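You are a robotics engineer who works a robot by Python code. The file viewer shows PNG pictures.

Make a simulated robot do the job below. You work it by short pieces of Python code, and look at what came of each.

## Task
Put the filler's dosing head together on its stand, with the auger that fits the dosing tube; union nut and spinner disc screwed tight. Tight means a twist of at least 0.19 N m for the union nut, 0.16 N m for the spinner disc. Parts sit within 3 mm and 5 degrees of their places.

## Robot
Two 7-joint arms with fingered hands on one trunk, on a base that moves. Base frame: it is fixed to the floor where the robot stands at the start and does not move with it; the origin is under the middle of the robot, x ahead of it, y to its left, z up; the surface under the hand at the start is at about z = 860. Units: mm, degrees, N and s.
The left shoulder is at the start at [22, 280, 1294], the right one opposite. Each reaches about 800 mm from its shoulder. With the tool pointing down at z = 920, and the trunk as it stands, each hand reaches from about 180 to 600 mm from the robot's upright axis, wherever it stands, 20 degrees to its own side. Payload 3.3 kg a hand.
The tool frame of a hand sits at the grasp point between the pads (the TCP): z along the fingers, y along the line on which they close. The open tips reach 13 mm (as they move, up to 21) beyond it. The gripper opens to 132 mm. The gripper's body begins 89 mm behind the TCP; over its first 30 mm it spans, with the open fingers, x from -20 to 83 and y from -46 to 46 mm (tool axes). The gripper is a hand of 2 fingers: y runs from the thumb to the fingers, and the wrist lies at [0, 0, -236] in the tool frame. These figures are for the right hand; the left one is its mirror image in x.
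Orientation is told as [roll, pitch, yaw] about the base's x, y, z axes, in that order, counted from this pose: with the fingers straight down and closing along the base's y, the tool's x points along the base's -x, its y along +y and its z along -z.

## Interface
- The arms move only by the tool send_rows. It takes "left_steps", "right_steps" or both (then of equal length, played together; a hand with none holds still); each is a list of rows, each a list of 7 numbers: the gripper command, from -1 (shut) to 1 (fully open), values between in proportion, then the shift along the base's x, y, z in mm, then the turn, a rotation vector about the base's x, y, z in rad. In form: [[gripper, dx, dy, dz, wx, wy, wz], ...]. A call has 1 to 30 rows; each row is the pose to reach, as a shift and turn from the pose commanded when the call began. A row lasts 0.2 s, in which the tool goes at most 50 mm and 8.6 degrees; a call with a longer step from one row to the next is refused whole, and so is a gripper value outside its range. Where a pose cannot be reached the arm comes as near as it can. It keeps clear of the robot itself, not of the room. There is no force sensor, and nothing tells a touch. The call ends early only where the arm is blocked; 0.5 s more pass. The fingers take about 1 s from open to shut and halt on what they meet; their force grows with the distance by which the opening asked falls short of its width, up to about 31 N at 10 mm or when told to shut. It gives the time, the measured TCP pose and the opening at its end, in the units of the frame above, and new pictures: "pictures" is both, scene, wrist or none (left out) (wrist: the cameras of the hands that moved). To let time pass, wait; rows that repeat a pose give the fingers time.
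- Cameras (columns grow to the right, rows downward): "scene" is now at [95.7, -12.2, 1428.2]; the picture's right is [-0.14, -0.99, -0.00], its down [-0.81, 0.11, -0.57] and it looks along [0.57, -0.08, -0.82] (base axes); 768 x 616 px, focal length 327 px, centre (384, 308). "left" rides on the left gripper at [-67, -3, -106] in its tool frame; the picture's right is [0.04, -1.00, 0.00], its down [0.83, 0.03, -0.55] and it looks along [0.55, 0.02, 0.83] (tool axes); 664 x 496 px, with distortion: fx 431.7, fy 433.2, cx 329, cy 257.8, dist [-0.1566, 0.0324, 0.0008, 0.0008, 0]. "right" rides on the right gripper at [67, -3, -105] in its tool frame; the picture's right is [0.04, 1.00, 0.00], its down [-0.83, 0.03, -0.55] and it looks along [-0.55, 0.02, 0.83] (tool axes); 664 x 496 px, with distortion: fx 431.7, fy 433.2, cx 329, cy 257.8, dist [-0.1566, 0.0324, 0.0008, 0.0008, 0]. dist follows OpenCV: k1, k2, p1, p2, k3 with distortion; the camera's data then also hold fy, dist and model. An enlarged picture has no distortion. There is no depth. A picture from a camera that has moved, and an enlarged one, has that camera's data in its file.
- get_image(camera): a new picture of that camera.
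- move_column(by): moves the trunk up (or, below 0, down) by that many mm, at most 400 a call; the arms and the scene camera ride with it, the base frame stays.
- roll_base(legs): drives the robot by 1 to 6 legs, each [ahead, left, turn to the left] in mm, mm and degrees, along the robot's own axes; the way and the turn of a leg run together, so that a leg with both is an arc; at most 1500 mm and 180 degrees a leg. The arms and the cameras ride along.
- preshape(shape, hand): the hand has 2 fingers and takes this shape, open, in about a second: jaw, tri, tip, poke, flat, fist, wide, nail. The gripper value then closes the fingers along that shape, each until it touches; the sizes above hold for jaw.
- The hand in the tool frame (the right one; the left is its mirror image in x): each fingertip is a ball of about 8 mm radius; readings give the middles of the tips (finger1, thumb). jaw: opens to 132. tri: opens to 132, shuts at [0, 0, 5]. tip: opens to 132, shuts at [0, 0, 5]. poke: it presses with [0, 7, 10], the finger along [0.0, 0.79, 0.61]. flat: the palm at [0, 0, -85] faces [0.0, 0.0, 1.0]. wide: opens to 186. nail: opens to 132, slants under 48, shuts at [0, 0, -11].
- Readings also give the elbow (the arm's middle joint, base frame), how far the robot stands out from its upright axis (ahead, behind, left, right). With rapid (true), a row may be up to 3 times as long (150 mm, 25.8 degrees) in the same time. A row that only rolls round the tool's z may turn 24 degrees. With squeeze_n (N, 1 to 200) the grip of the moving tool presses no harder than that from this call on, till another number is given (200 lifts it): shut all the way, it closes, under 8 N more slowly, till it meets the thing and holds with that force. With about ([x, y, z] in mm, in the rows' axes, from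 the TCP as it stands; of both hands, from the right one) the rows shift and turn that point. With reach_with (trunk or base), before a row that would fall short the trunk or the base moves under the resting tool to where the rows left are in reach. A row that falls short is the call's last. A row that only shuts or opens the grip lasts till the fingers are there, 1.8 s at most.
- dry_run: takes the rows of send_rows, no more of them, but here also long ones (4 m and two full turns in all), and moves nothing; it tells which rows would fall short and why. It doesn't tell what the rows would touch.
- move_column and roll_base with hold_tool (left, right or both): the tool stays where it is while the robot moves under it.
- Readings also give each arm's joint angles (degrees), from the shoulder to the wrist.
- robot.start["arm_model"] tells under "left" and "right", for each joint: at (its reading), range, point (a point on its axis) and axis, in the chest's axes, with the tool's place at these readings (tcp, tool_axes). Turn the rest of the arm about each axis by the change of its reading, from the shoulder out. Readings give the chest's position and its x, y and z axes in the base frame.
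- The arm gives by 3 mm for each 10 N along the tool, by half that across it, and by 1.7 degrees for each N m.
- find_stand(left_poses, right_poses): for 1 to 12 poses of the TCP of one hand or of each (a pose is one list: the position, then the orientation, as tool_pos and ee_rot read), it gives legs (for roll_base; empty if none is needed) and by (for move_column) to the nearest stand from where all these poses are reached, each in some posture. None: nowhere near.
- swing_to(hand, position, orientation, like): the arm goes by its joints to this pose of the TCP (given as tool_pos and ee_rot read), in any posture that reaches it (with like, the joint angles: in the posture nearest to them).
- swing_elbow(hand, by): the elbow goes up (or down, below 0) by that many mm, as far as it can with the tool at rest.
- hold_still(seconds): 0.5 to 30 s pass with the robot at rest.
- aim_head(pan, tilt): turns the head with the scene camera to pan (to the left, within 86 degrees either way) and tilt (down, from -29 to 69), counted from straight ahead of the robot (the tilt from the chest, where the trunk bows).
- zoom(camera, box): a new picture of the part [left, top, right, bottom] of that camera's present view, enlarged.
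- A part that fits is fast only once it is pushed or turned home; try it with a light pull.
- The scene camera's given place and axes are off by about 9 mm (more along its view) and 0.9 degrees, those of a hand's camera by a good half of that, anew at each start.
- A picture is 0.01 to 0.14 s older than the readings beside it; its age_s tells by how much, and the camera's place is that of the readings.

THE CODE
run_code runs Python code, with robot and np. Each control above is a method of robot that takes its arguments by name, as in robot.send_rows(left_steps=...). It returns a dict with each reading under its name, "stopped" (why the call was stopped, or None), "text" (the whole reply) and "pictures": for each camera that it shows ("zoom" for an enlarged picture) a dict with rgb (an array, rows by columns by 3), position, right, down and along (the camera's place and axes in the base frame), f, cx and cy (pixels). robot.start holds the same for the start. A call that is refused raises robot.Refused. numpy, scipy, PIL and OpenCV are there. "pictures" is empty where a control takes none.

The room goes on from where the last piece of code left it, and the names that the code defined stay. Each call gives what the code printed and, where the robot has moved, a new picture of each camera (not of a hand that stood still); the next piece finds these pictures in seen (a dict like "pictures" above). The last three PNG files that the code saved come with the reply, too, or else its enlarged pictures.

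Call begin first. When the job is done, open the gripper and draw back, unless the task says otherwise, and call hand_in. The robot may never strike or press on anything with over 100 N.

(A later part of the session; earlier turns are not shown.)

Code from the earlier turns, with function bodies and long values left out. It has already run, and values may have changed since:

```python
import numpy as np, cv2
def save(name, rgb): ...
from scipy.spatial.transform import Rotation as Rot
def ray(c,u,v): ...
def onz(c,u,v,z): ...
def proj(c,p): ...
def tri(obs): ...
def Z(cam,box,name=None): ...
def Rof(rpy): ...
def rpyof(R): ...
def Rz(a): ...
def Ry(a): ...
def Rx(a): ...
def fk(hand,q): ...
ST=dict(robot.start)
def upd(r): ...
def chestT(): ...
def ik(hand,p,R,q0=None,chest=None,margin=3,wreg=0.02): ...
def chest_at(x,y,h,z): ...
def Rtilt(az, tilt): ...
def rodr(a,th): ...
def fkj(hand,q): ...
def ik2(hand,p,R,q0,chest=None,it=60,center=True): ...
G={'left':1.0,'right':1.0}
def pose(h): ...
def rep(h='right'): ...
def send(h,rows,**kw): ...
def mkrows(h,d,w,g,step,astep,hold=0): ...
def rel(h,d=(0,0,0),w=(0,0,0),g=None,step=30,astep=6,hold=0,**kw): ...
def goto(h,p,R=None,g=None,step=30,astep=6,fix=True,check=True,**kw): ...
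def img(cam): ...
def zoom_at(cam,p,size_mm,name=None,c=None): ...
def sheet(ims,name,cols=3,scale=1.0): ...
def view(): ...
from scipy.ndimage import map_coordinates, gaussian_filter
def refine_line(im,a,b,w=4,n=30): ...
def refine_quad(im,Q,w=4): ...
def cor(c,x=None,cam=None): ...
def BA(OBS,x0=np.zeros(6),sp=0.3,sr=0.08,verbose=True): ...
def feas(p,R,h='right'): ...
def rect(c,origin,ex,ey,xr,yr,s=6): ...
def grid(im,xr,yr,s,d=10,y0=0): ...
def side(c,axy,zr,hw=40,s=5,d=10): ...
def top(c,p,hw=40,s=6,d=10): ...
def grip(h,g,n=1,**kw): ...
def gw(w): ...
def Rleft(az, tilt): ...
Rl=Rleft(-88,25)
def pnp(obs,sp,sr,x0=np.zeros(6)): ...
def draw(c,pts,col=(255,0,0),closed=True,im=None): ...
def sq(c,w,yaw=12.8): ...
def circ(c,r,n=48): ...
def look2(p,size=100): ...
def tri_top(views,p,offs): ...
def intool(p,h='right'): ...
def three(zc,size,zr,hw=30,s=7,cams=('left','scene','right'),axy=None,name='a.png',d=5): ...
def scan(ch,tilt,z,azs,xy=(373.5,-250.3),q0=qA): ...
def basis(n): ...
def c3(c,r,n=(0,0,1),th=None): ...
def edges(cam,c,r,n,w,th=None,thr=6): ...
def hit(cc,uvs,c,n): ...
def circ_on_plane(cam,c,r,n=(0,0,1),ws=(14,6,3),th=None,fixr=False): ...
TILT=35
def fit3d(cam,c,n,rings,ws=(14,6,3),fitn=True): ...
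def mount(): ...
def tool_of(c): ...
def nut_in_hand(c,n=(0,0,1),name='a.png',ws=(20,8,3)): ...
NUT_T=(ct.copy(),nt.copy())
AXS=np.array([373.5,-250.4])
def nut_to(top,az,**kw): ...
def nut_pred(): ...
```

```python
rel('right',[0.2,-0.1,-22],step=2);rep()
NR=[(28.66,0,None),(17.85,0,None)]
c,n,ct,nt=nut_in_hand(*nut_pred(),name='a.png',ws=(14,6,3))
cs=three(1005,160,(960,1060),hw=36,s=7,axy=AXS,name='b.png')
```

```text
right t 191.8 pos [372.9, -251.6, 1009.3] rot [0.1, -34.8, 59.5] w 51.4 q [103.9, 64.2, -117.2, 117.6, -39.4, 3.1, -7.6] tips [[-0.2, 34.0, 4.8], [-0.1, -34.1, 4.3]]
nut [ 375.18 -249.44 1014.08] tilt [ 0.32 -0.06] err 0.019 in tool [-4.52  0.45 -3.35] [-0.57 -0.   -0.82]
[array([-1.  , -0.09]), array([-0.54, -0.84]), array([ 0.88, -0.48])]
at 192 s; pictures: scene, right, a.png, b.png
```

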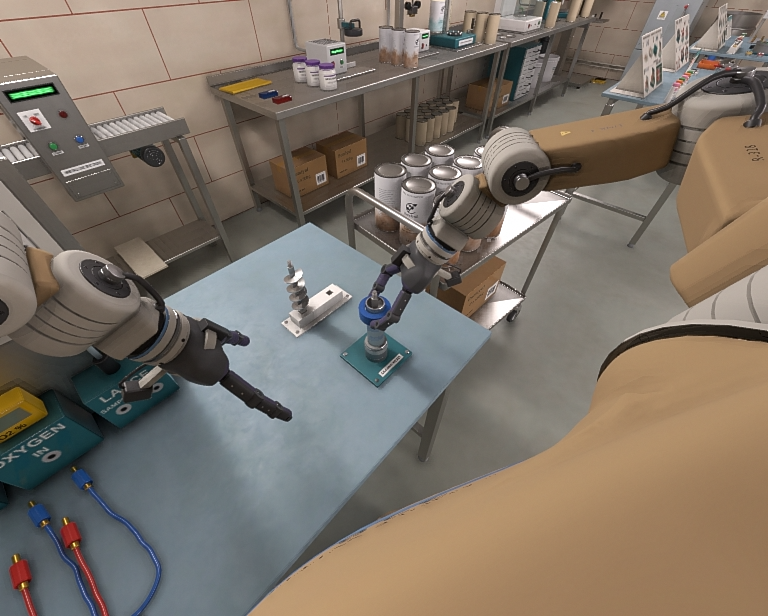

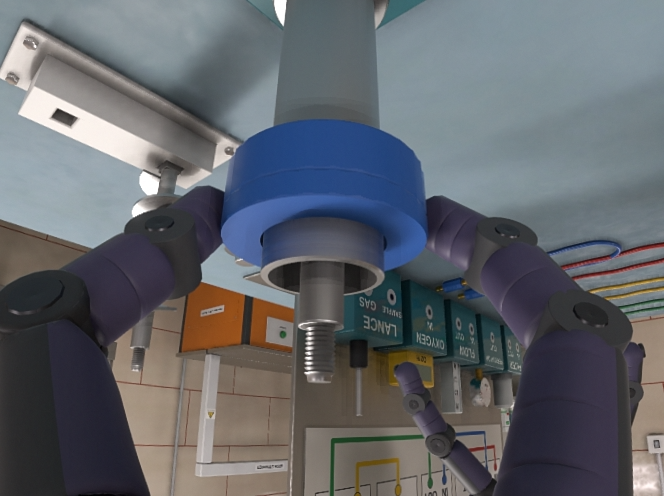

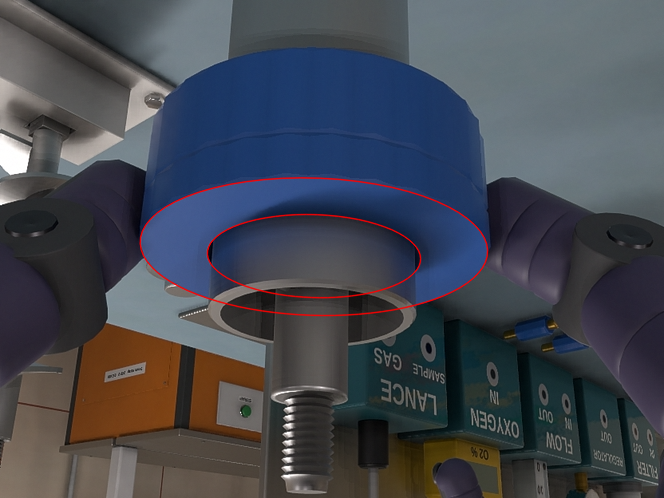

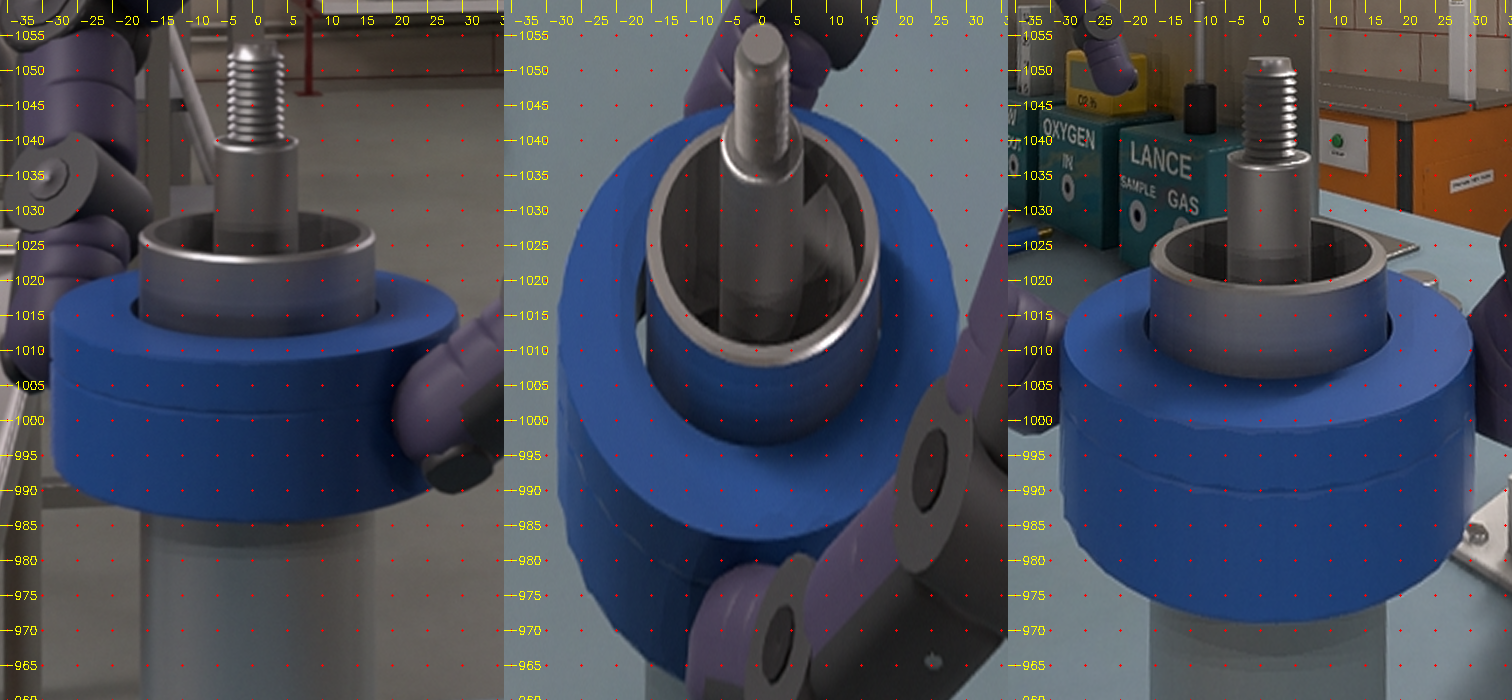

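```python
rel('right',[-0.3,-0.4,-36],step=5);rep()
rel('right',[0,0,-35],step=5);rep()
c,n,ct,nt=nut_in_hand(*nut_pred(),name=None,ws=(14,6,3))
cs=three(925,160,(870,970),hw=36,s=7,axy=AXS,name='b.png')
s=zoom_at('scene',[373,-250,980],330,'a.png')
```

```text
right t 193.6 pos [372.7, -252.0, 972.7] rot [0.1, -34.8, 59.5] w 51.4 q [97.5, 63.1, -118.4, 114.8, -34.2, 0.7, -11.7] tips [[-0.2, 34.0, 4.8], [-0.1, -34.1, 4.3]]
right t 195.3 pos [372.3, -253.0, 938.1] rot [0.3, -35.0, 59.6] w 51.4 q [91.3, 61.3, -119.2, 111.2, -29.1, -0.8, -15.5] tips [[-0.2, 34.0, 4.8], [-0.1, -33.3, 3.6]]
nut [ 373.98 -250.58  943.31] tilt [ 0.41 -0.11] err 0.015 in tool [-4.53  0.43 -3.27] [-0.57 -0.   -0.82]
[array([-1.  , -0.09]), array([-0.54, -0.84]), array([ 0.88, -0.48])]
at 195 s; pictures: scene, right, b.png, a.png
```

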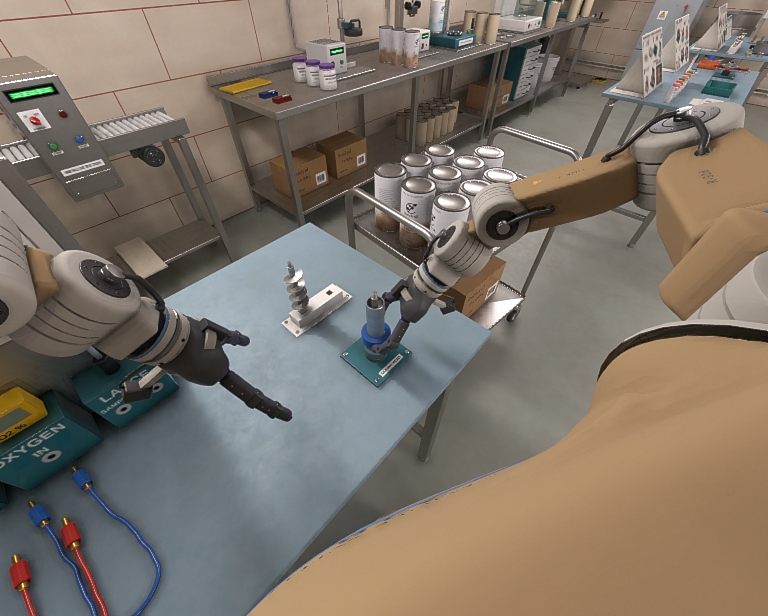

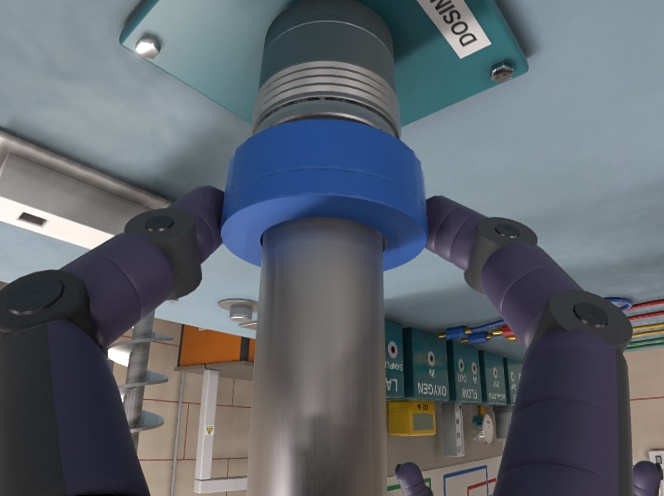

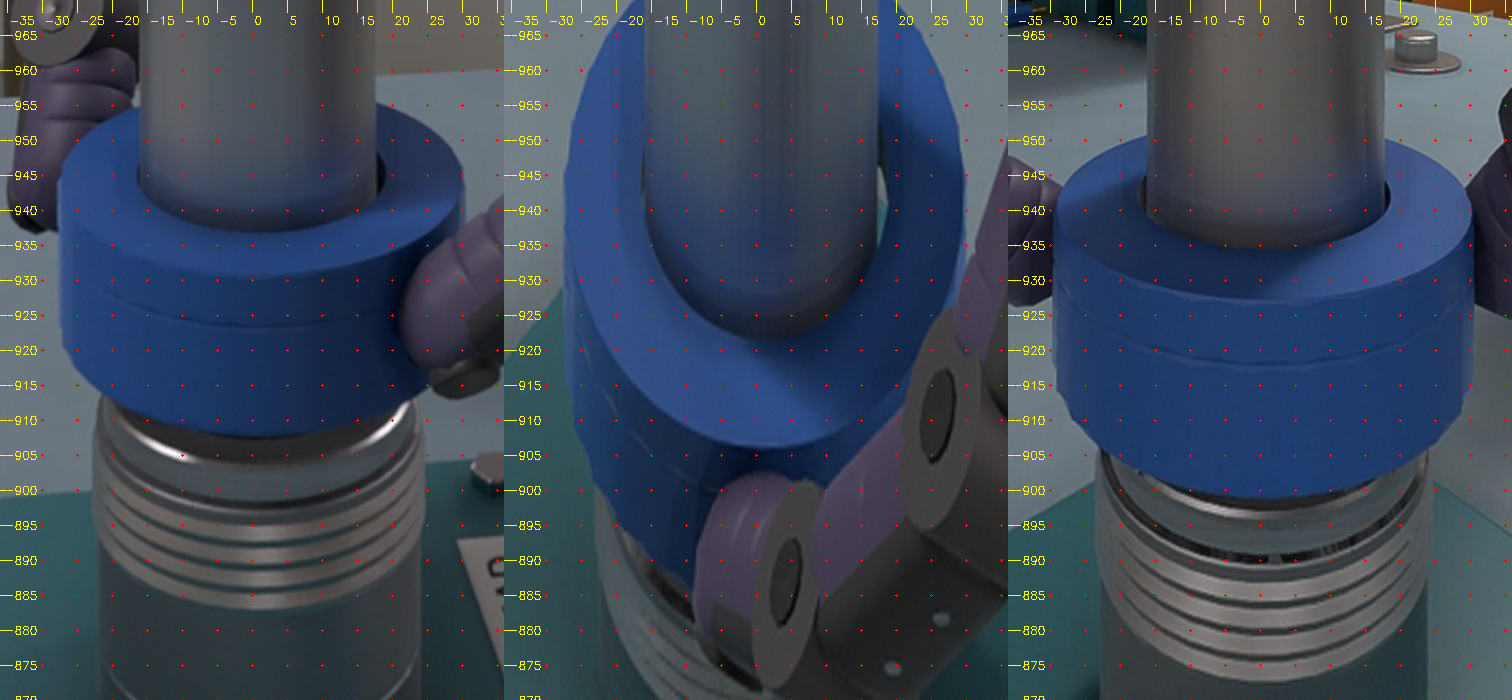

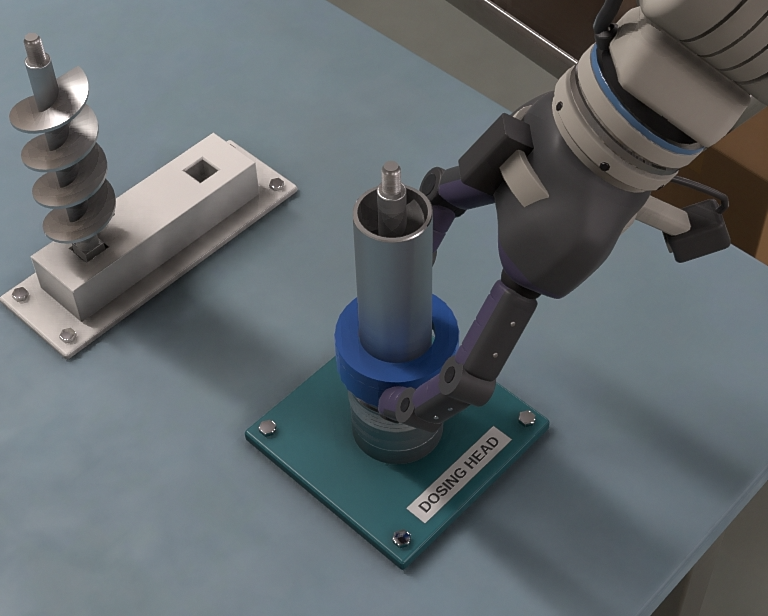

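```python
def orbit(daz,dz=0,astep=4,g=None,dxy=(0,0),ctr=None,**kw):
    a,R=pose('right');ab=R@(NUT_T[0] if ctr is None else ctr)
    return rel('right',[dxy[0],dxy[1],dz],[0,0,daz],g=g,astep=astep,about=[float(x) for x in ab],**kw)
def dry_orbit(daz,dz=0):
    t=robot.dry_run(right_steps=[[G['right'],0,0,dz*k/10,0,0,float(np.radians(daz*k/10))] for k in range(1,11)])['text'];print(t.split('\n')[0])
dry_orbit(55,-20);dry_orbit(65,-20);dry_orbit(-60,-20)
orbit(28,astep=3,dxy=(0.4,0.3));rep()
c,n,ct,nt=nut_in_hand(*nut_pred(),name=None,ws=(14,6,3))
orbit(27,astep=3);rep()
c,n,ct,nt=nut_in_hand(*nut_pred(),name=None,ws=(14,6,3))
cs=three(925,160,(870,970),hw=36,s=7,axy=AXS,name='b.png')
```

```text
every row is in reach
every row is in reach
every row is in reach
right t 197.7 pos [375.0, -250.9, 940.3] rot [-0.1, -35.4, 87.9] w 51.4 q [98.5, 51.6, -126.9, 94.4, -32.3, 26.8, -39.0] tips [[-0.2, 34.0, 4.8], [-0.1, -33.3, 3.6]]
nut [ 374.83 -249.78  944.24] tilt [-0.   -0.29] err 0.017 in tool [-4.46  0.46 -3.28] [-0.57 -0.   -0.82]
right t 200.0 pos [374.9, -251.0, 938.4] rot [0.0, -35.1, 114.7] w 51.4 q [98.4, 35.5, -131.5, 73.9, -41.7, 48.7, -66.3] tips [[0.9, 33.3, 4.2], [-0.5, -34.2, 4.1]]
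nut [ 375.05 -249.53  943.16] tilt [0.92 0.35] err 0.014 in tool [-4.24 -0.71 -3.44] [-0.57 -0.02 -0.82]
[array([-1.  , -0.09]), array([-0.54, -0.84]), array([0.9 , 0.44])]
at 200 s; pictures: scene, right, b.png
```

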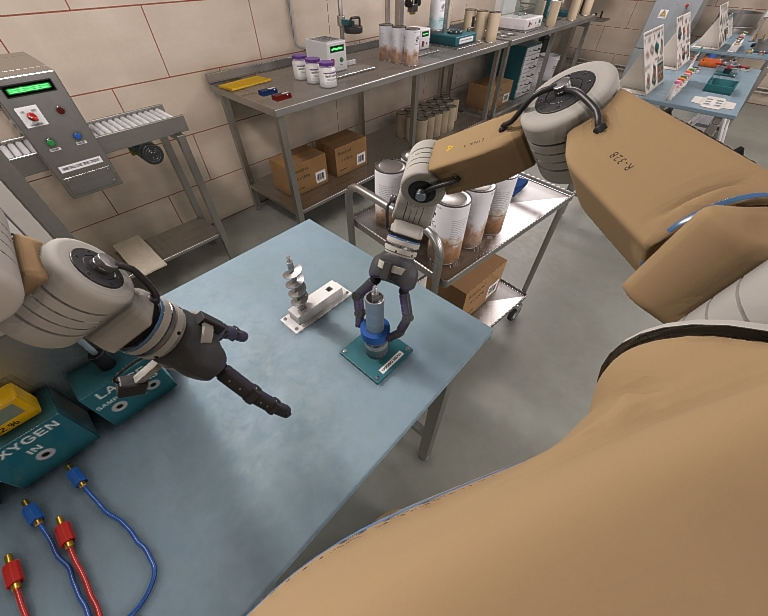

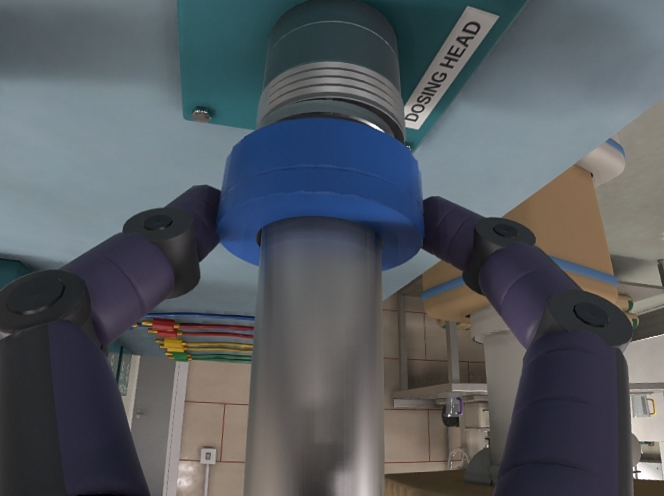

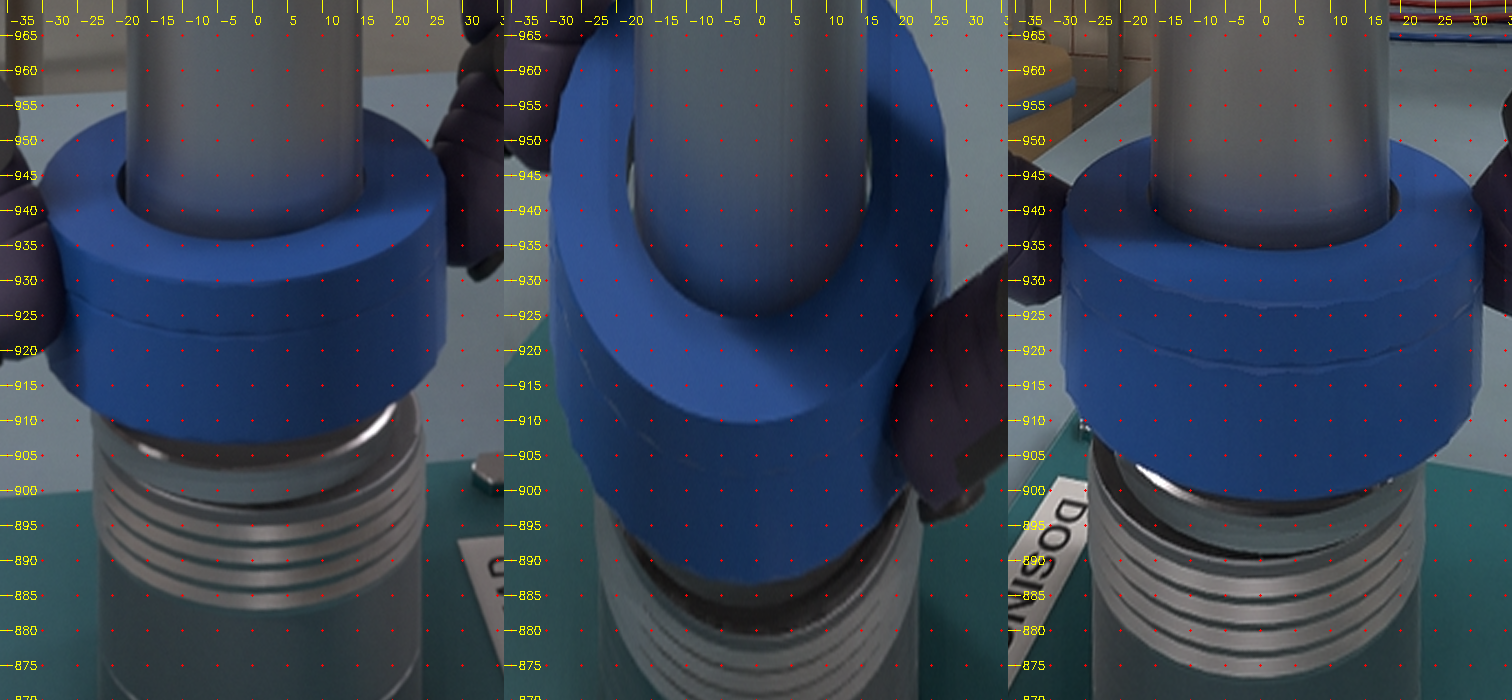

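```python
rel('right',[-3.7,0.4,0],step=1);rep()
c,n,ct,nt=nut_in_hand(*nut_pred(),name=None,ws=(14,6,3))
cs=three(925,160,(870,970),hw=36,s=7,axy=AXS,name='b.png')
print(ST['chest position'],ST['chest axes'])
```

```text
right t 201.1 pos [372.8, -250.6, 939.3] rot [0.0, -34.9, 114.7] w 51.1 q [98.6, 36.2, -131.2, 75.3, -41.9, 47.8, -65.9] tips [[0.9, 33.3, 4.2], [-0.5, -34.8, 5.1]]
nut [ 372.48 -249.68  942.98] tilt [ 1.38 -0.11] err 0.021 in tool [-4.   -0.83 -3.63] [-0.56 -0.02 -0.83]
[array([-1.  , -0.09]), array([-0.54, -0.84]), array([0.91, 0.43])]
[-23.0, -2.3, 1283.8] [[0.9999, -0.0021, -0.0128], [0.0021, 1.0, 0.0014], [0.0128, -0.0014, 0.9999]]
at 201 s; pictures: scene, right, b.png
```

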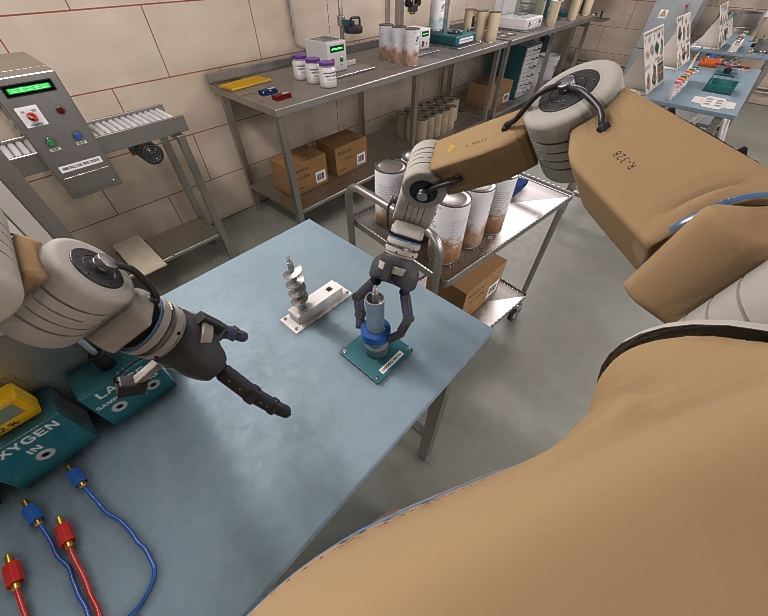

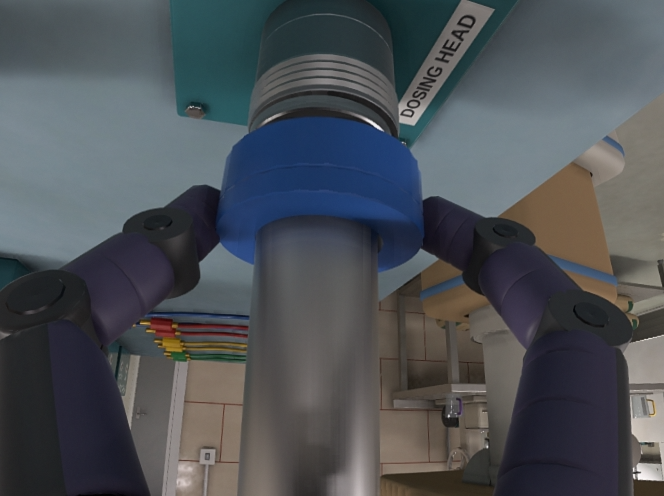

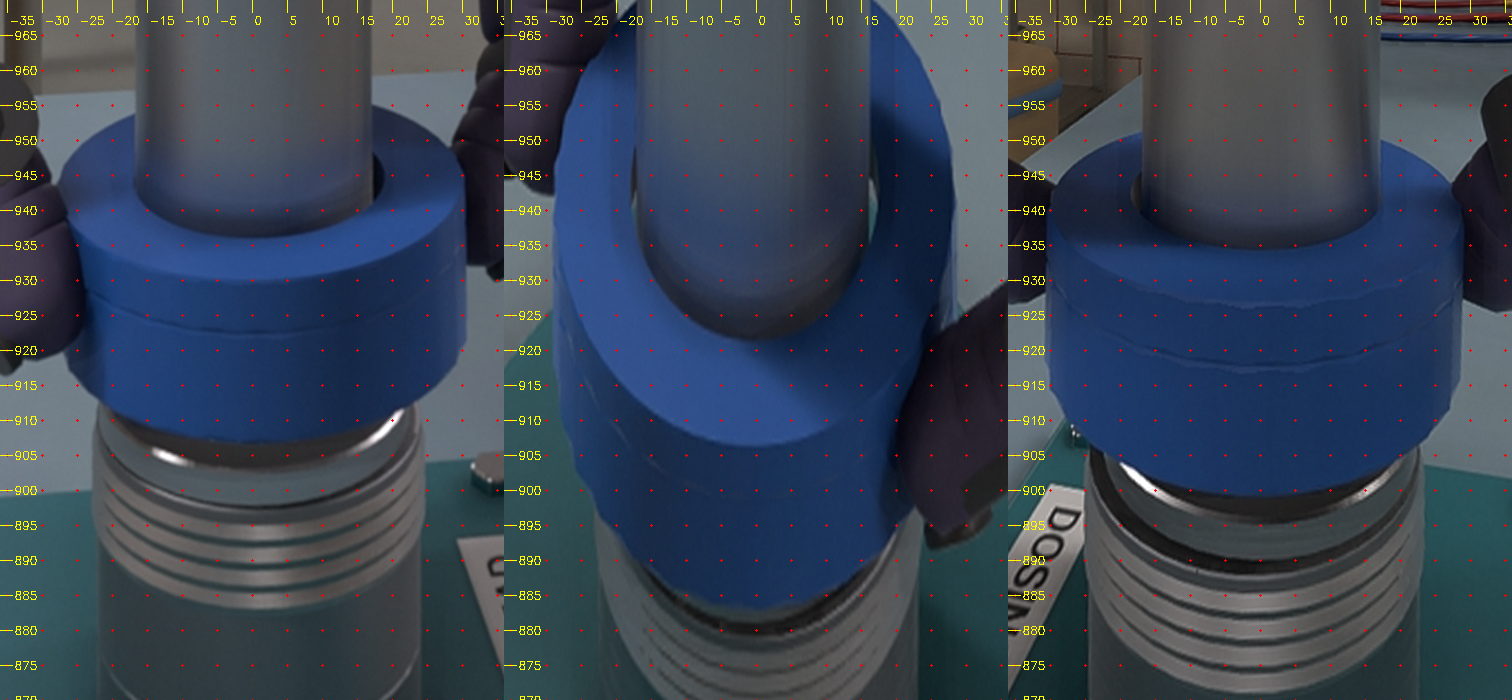

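```python
NUT_T=(ct.copy(),nt.copy())
a,R=pose('right')
rel('right',[0.2,-0.7,-3],[0,-1.1,0],step=1.5,about=[float(x) for x in R@NUT_T[0]])
rel('right',[0,0,-6],step=1.5);rep()
c,n,ct,nt=nut_in_hand(*nut_pred(),name=None,ws=(14,6,3))
cs=three(915,160,(860,960),hw=36,s=7,axy=AXS,name='b.png')
```

```text
right t 203.1 pos [372.6, -251.9, 930.6] rot [-1.1, -34.4, 115.5] w 51.1 q [97.6, 36.8, -130.9, 75.8, -40.8, 46.1, -66.3] tips [[0.9, 33.3, 4.2], [0.1, -34.1, 4.9]]
nut [ 373.07 -248.93  935.18] tilt [0.15 0.49] err 0.021 in tool [-4.07 -0.81 -3.58] [-0.57 -0.02 -0.82]
[array([-1.  , -0.09]), array([-0.54, -0.84]), array([0.91, 0.42])]
at 203 s; pictures: scene, right, b.png
```

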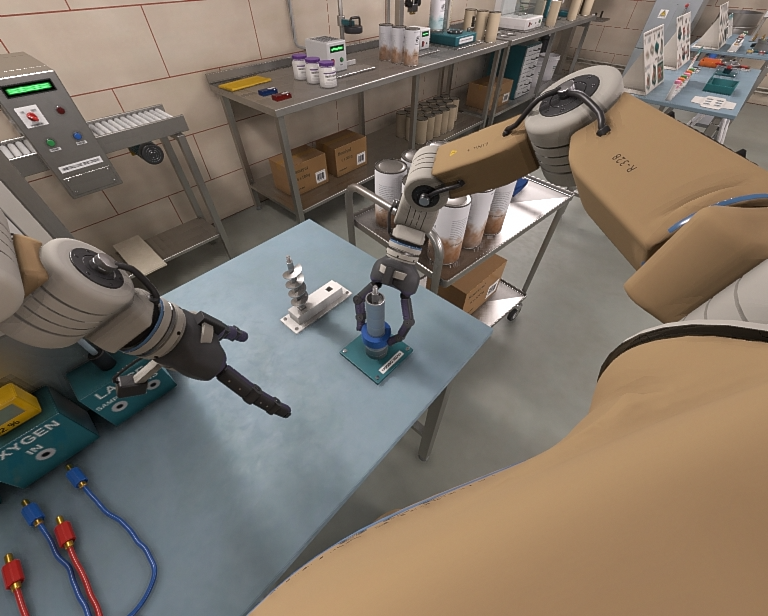

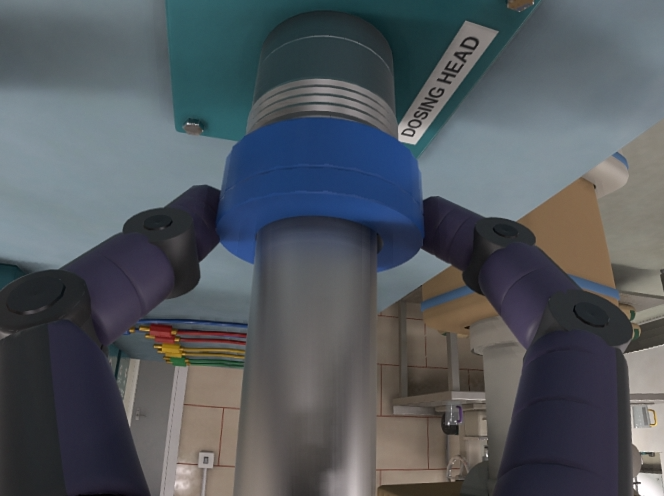

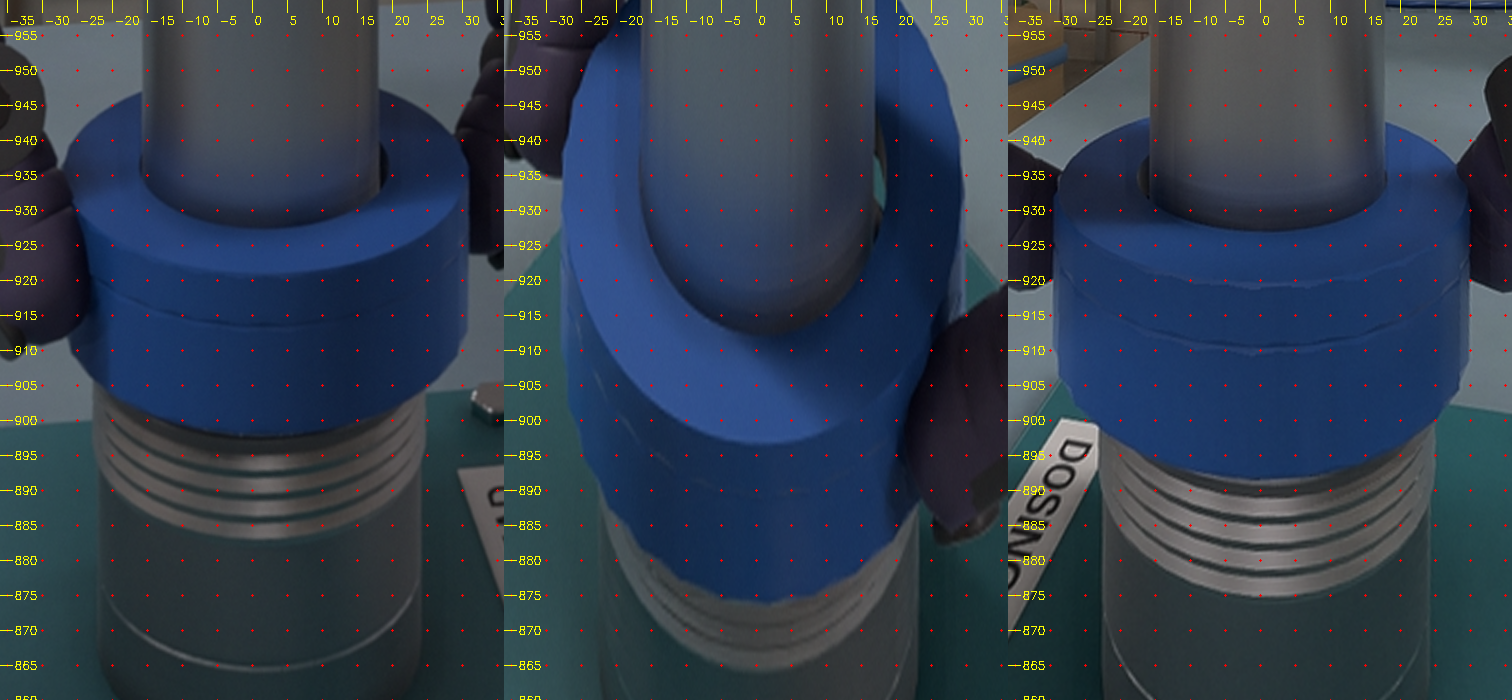

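```python
def nut_h(name=None):
    c=zoom_at('left',[AXS[0],AXS[1],905],120);cc=cor(c)
    o=np.array([AXS[0],AXS[1],0.]);v=o-cc['position'];v[2]=0;v/=np.linalg.norm(v);ex=np.array([v[1],-v[0],0])
    s=10
    A=rect(cc,o-v*29,ex,[0,0,1],(-3,5),(870,950),s).astype(float).mean(1);zs=np.arange(950,870,-1/s)
    blue=(A[:,2]-A[:,0])/(A[:,2]+A[:,0]+1);idx=np.where((blue>0.38)&(A[:,2]>45))[0]
    zb=zs[idx.max()]
    B=rect(cc,o-v*23,ex,[0,0,1],(-3,5),(870,950),s).astype(float).mean(1)[:,0]
    m=(zs>872)&(zs<884);hp=gaussian_filter(B,2)-gaussian_filter(B,12);zr=zs[m][hp[m].argmax()]
    if name: save(name,side(c,AXS,(860,960),36,7,5)[0])
    return round(zb,2),round(zr,2),round(zb-zr,2)
print(nut_h())
rel('right',[0.8,0,0],step=1)
for k in range(4):
    rel('right',[0,0,-2],step=1);print(ST['right_tool_pos'],nut_h('a.png'))
    c,n,ct,nt=nut_in_hand(*nut_pred(),name=None,ws=(14,6,3))
    if np.linalg.norm(ct-NUT_T[0])>0.6 or np.linalg.norm(nt-NUT_T[1])>0.03: break
```

```text
(np.float64(872.5), np.float64(881.2), np.float64(-8.7))
[373.3, -250.5, 927.9] (np.float64(913.9), np.float64(881.1), np.float64(32.8))
nut [ 373.61 -250.29  932.86] tilt [0.2  0.15] err 0.012 in tool [-4.11 -0.78 -3.54] [-0.57 -0.02 -0.82]
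[372.0, -252.1, 925.4] (np.float64(873.0), np.float64(881.1), np.float64(-8.1))
nut [ 373.7  -248.05  930.48] tilt [0.09 0.08] err 0.015 in tool [-4.07 -0.61 -3.73] [-0.57 -0.02 -0.82]
[371.9, -252.1, 925.1] (np.float64(912.1), np.float64(881.0), np.float64(31.1))
nut [ 373.77 -248.09  930.5 ] tilt [0.08 0.04] err 0.02 in tool [-4.29 -0.68 -3.97] [-0.57 -0.02 -0.82]
[373.2, -251.3, 925.5] (np.float64(872.0), np.float64(881.1), np.float64(-9.1))
nut [ 373.21 -248.7   930.78] tilt [0.1  0.09] err 0.015 in tool [-4.59 -0.61 -4.34] [-0.57 -0.02 -0.82]
at 206 s; pictures: scene, right, a.png
```

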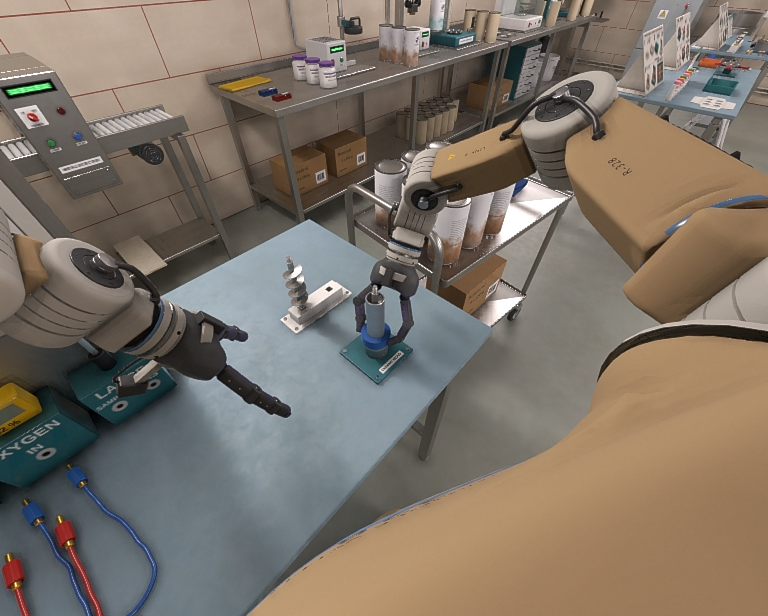

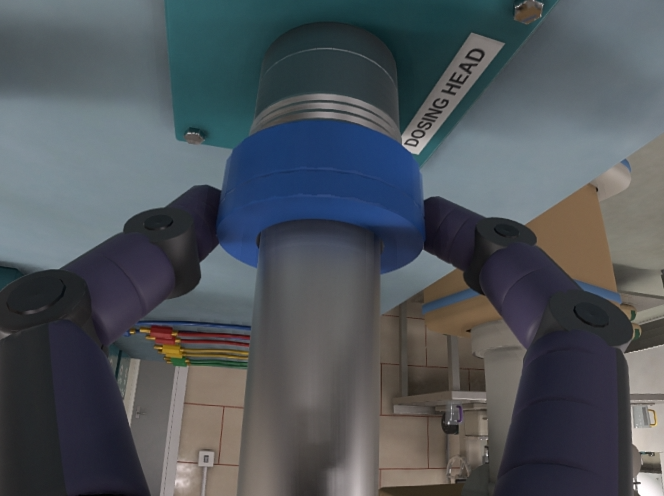

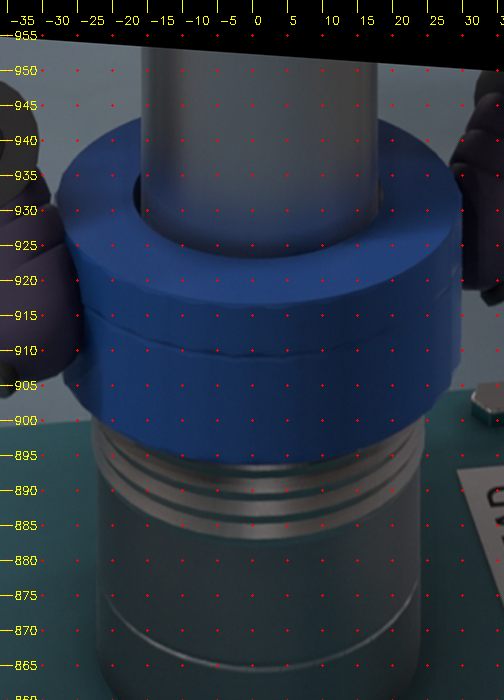

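```python
def nut_h(name=None):
    c=zoom_at('left',[AXS[0],AXS[1],905],120);cc=cor(c)
    o=np.array([AXS[0],AXS[1],0.]);v=o-cc['position'];v[2]=0;v/=np.linalg.norm(v);ex=np.array([v[1],-v[0],0])
    s=10
    A=rect(cc,o-v*29,ex,[0,0,1],(-3,5),(870,950),s).astype(float).mean(1);zs=np.arange(950,870,-1/s)
    blue=(A[:,2]-A[:,1])/(A[:,2]+A[:,1]+1);idx=np.where((blue>0.16)&(zs>885))[0]
    zb=zs[idx.max()]
    B=rect(cc,o-v*23,ex,[0,0,1],(-3,5),(870,950),s).astype(float).mean(1)[:,0]
    m=(zs>872)&(zs<884);hp=gaussian_filter(B,2)-gaussian_filter(B,12);zr=zs[m][hp[m].argmax()]
    if name: save(name,side(c,AXS,(860,960),36,7,5)[0])
    return round(float(zb-zr),2)
def status(name=None):
    h=nut_h(name);print('az',ST['right_ee_rot'],'pos',ST['right_tool_pos'],'w',ST['right_gripper_width'],'chest z',ST['chest position'][2],'H',h)
    return nut_in_hand(*nut_pred(),name=None,ws=(14,6,3))
status()
rel('right',[0,0,0.8],step=1)
for k in range(3):
    orbit(-32,-0.27,astep=3);status('a.png')
rep()
```

```text
az [-1.3, -34.7, 115.5] pos [373.2, -251.3, 925.5] w 51.0 chest z 1284.4 H 31.0
nut [ 373.21 -248.69  930.78] tilt [0.1  0.09] err 0.018 in tool [-4.59 -0.61 -4.33] [-0.57 -0.02 -0.82]
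az [-1.5, -34.9, 83.9] pos [373.1, -250.9, 925.2] w 51.0 chest z 1284.3 H 30.7
nut [ 372.22 -249.98  929.95] tilt [ 0.04 -0.01] err 0.018 in tool [-4.51 -0.56 -4.57] [-0.57 -0.02 -0.82]
az [-1.2, -34.6, 51.5] pos [372.6, -249.9, 925.3] w 51.2 chest z 1284.3 H 30.4
nut [ 373.47 -249.53  930.56] tilt [ 0.03 -0.12] err 0.014 in tool [-4.36 -0.67 -4.84] [-0.57 -0.02 -0.82]
az [-1.4, -34.8, 19.9] pos [373.4, -250.3, 924.4] w 51.2 chest z 1284.3 H 31.9
nut [ 374.53 -249.3   930.11] tilt [0.05 0.05] err 0.014 in tool [-4.52 -0.89 -5.29] [-0.57 -0.02 -0.82]
right t 214.1 pos [373.4, -250.3, 924.4] rot [-1.4, -34.8, 19.9] w 51.2 q [82.9, 54.4, -110.8, 127.0, -41.1, -44.8, 34.2] tips [[0.9, 33.3, 4.2], [0.1, -34.1, 4.9]]
at 214 s; pictures: scene, right, a.png
```

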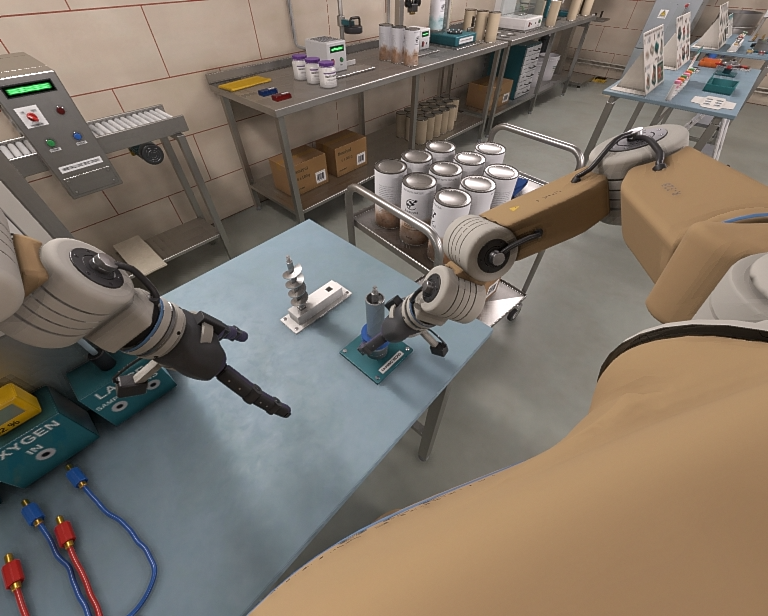

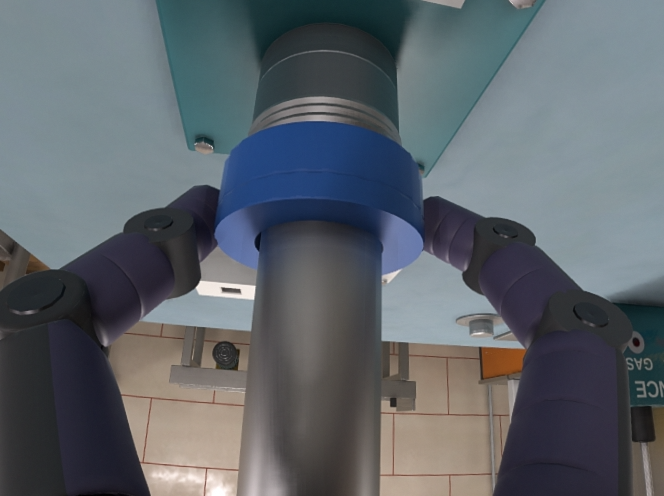

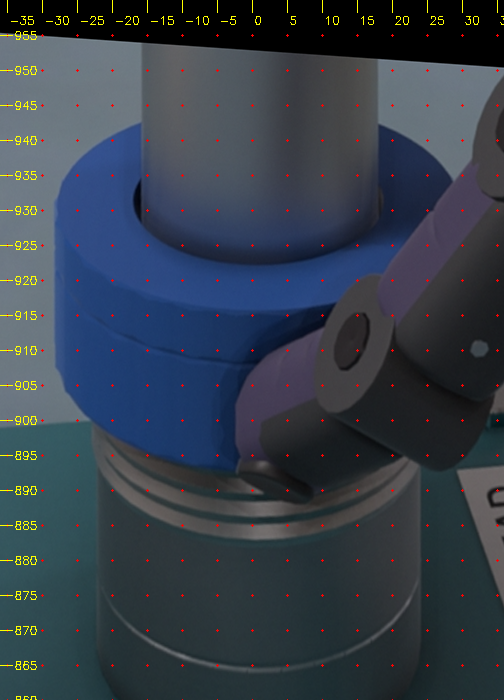

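```python
NUT_G=(np.array([-4.76,0.3,-3.15]),np.array([-0.574,0,-0.819]))
LAST={'nut':np.array([373.5,-249.6,930.0])}
def rewind(az=112):
    grip('right',gw(74),1)
    cur=ST['right_ee_rot'][2]
    orbit(az-cur,0,astep=6,ctr=NUT_G[0])
    for it in range(2):
        z=zoom_at('right',LAST['nut']-[0,0,8],110)
        c,n,e=fit3d(z,LAST['nut'],[0,0,1],NR,(20,8,3),fitn=False);tp,tR=tool_of(z)
        if e>0.06 or np.linalg.norm(c-LAST['nut'])>5: print('BAD FIT',c,e);save('c.png',draw(z,c3(c,28.66)));raise RuntimeError
        Rt=Rtilt(az,TILT);d=c-Rt@NUT_G[0]-tp;w=np.degrees(Rot.from_matrix(Rt@tR.T).as_rotvec())
        if np.linalg.norm(d)<0.7 and np.linalg.norm(w)<0.7: break
        rel('right',d,w,step=3)
    LAST['nut']=0.5*(LAST['nut']+c)
    H=nut_h();print('nut',c,'corr',d,w,'H',H,'chest z',ST['chest position'][2]);return H
def stroke(daz=-95,sq=12):
    grip('right',-1,2,squeeze_n=sq);w0=ST['right_gripper_width'];y0=ST['right_ee_rot'][2]
    orbit(daz,daz/360*3.1,astep=4,ctr=NUT_G[0]);LAST['nut'][2]+=daz/360*3.1
    print('   stroke w',w0,ST['right_gripper_width'],'yaw',y0,ST['right_ee_rot'],'pos',ST['right_tool_pos'])
rel('right',[0,0,3.5],step=2)
for k in range(3):
    rewind();stroke()
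c,n,ct,nt=nut_in_hand(LAST['nut'],name='a.png',ws=(14,6,3));nut_h('b.png')
```

```text
nut [ 373.41 -249.97  929.98] corr [-0.37 -0.05 -0.22] [ 0.5   0.31 -0.26] H 30.0 chest z 1290.5
   stroke w 52.0 51.5 yaw 112.3 [0.1, -34.8, 17.1] pos [372.2, -251.3, 925.6]
nut [ 374.21 -249.31  929.42] corr [-0.11 -0.15 -0.56] [0.13 0.43 0.02] H 29.3 chest z 1297.8
   stroke w 52.8 52.1 yaw 112.1 [-0.2, -34.8, 16.9] pos [372.6, -251.8, 924.9]
nut [ 373.42 -248.42  930.41] corr [ 0.55  0.69 -0.12] [-0.12 -0.07  0.07] H 28.6 chest z 1301.2
   stroke w 51.7 51.0 yaw 111.5 [-0.1, -35.0, 16.8] pos [371.4, -250.8, 922.8]
nut [ 373.14 -251.48  927.6 ] tilt [ 0.13 -0.12] err 0.015 in tool [-5.06 -0.86 -3.03] [-0.57 -0.   -0.82]
at 253 s; pictures: scene, right, a.png, b.png
```

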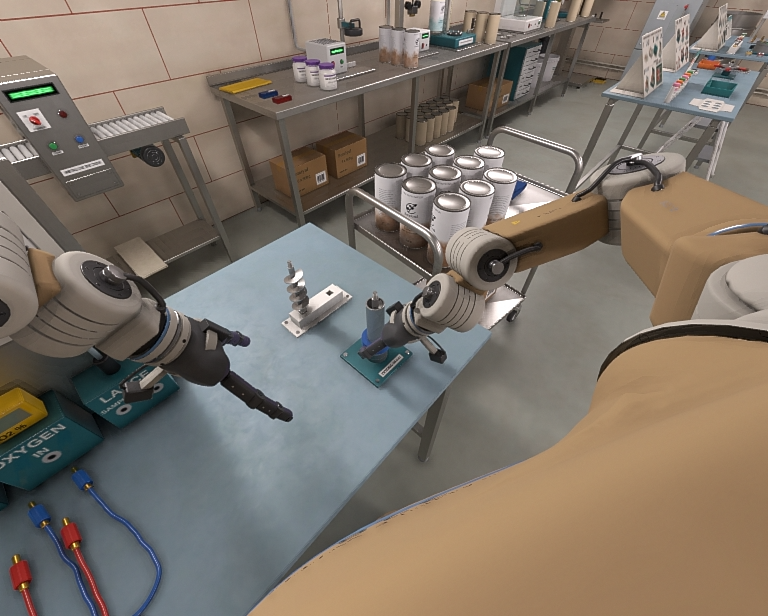

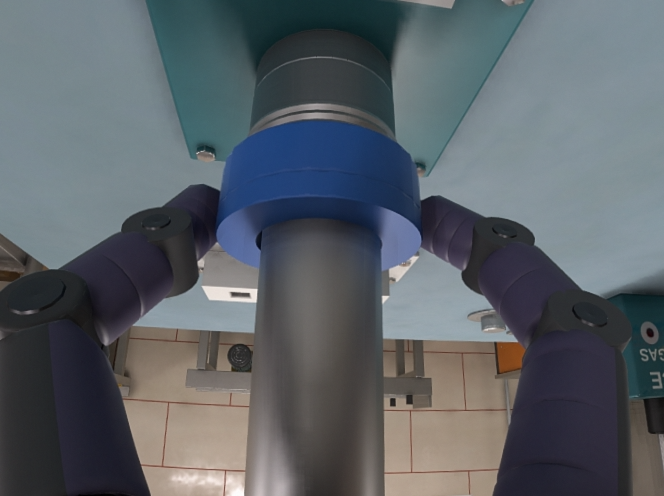

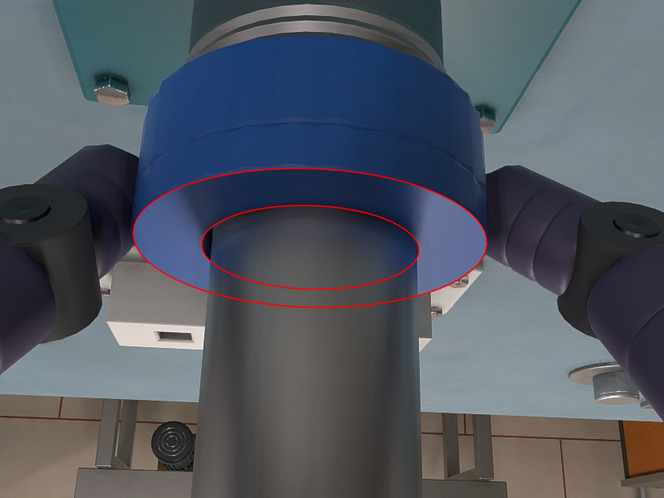

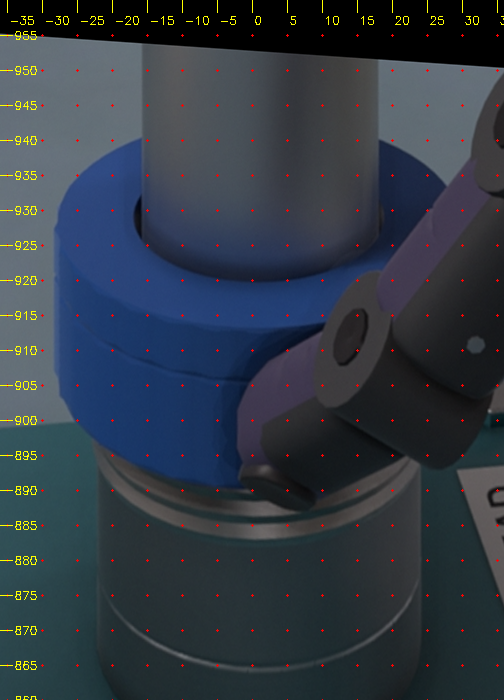

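```python
Hs=[30.0,29.3,28.6]
for k in range(6):
    H=rewind();Hs.append(H)
    if Hs[-2]-H<0.35: print('stopped advancing');break
    stroke()
print(Hs);nut_h('b.png')
```

```text
nut [ 374.06 -249.34  927.62] corr [-0.46 -0.28  0.02] [ 0.14 -0.26 -0.36] H 27.8 chest z 1300.2
   stroke w 52.4 52.0 yaw 112.1 [0.2, -35.1, 17.0] pos [372.9, -251.4, 921.2]
nut [ 373.93 -250.22  927.26] corr [0.28 0.18 0.36] [ 0.34 -0.47  0.2 ] H 26.9 chest z 1299.9
   stroke w 52.7 52.5 yaw 111.5 [0.6, -35.1, 16.4] pos [371.1, -252.0, 920.3]
nut [ 373.31 -250.15  925.77] corr [1.04 0.33 0.74] [ 0.31 -0.31 -0.2 ] H 26.2 chest z 1298.8
   stroke w 52.6 52.3 yaw 111.9 [-0.2, -35.1, 16.7] pos [370.6, -251.9, 920.6]
nut [ 373.16 -249.21  926.22] corr [ 0.52 -0.03  0.5 ] [ 0.38 -0.2   0.01] H 25.5 chest z 1299.6
   stroke w 52.5 52.0 yaw 112.0 [0.3, -35.4, 16.8] pos [372.0, -250.5, 920.8]
nut [ 373.6  -249.19  924.49] corr [-0.32  0.17 -0.47] [-0.48 -0.15  0.13] H 24.6 chest z 1299.0
   stroke w 52.5 52.4 yaw 111.8 [0.1, -35.2, 16.8] pos [373.3, -250.8, 919.3]
nut [ 373.97 -249.12  924.16] corr [-0.04 -0.14 -0.3 ] [-0.2   0.08  0.02] H 23.7 chest z 1297.6
   stroke w 52.5 52.1 yaw 111.9 [0.0, -35.2, 16.7] pos [372.8, -251.5, 918.6]
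[30.0, 29.3, 28.6, 27.8, 26.9, 26.2, 25.5, 24.6, 23.7]
at 325 s; pictures: scene, right, b.png
```

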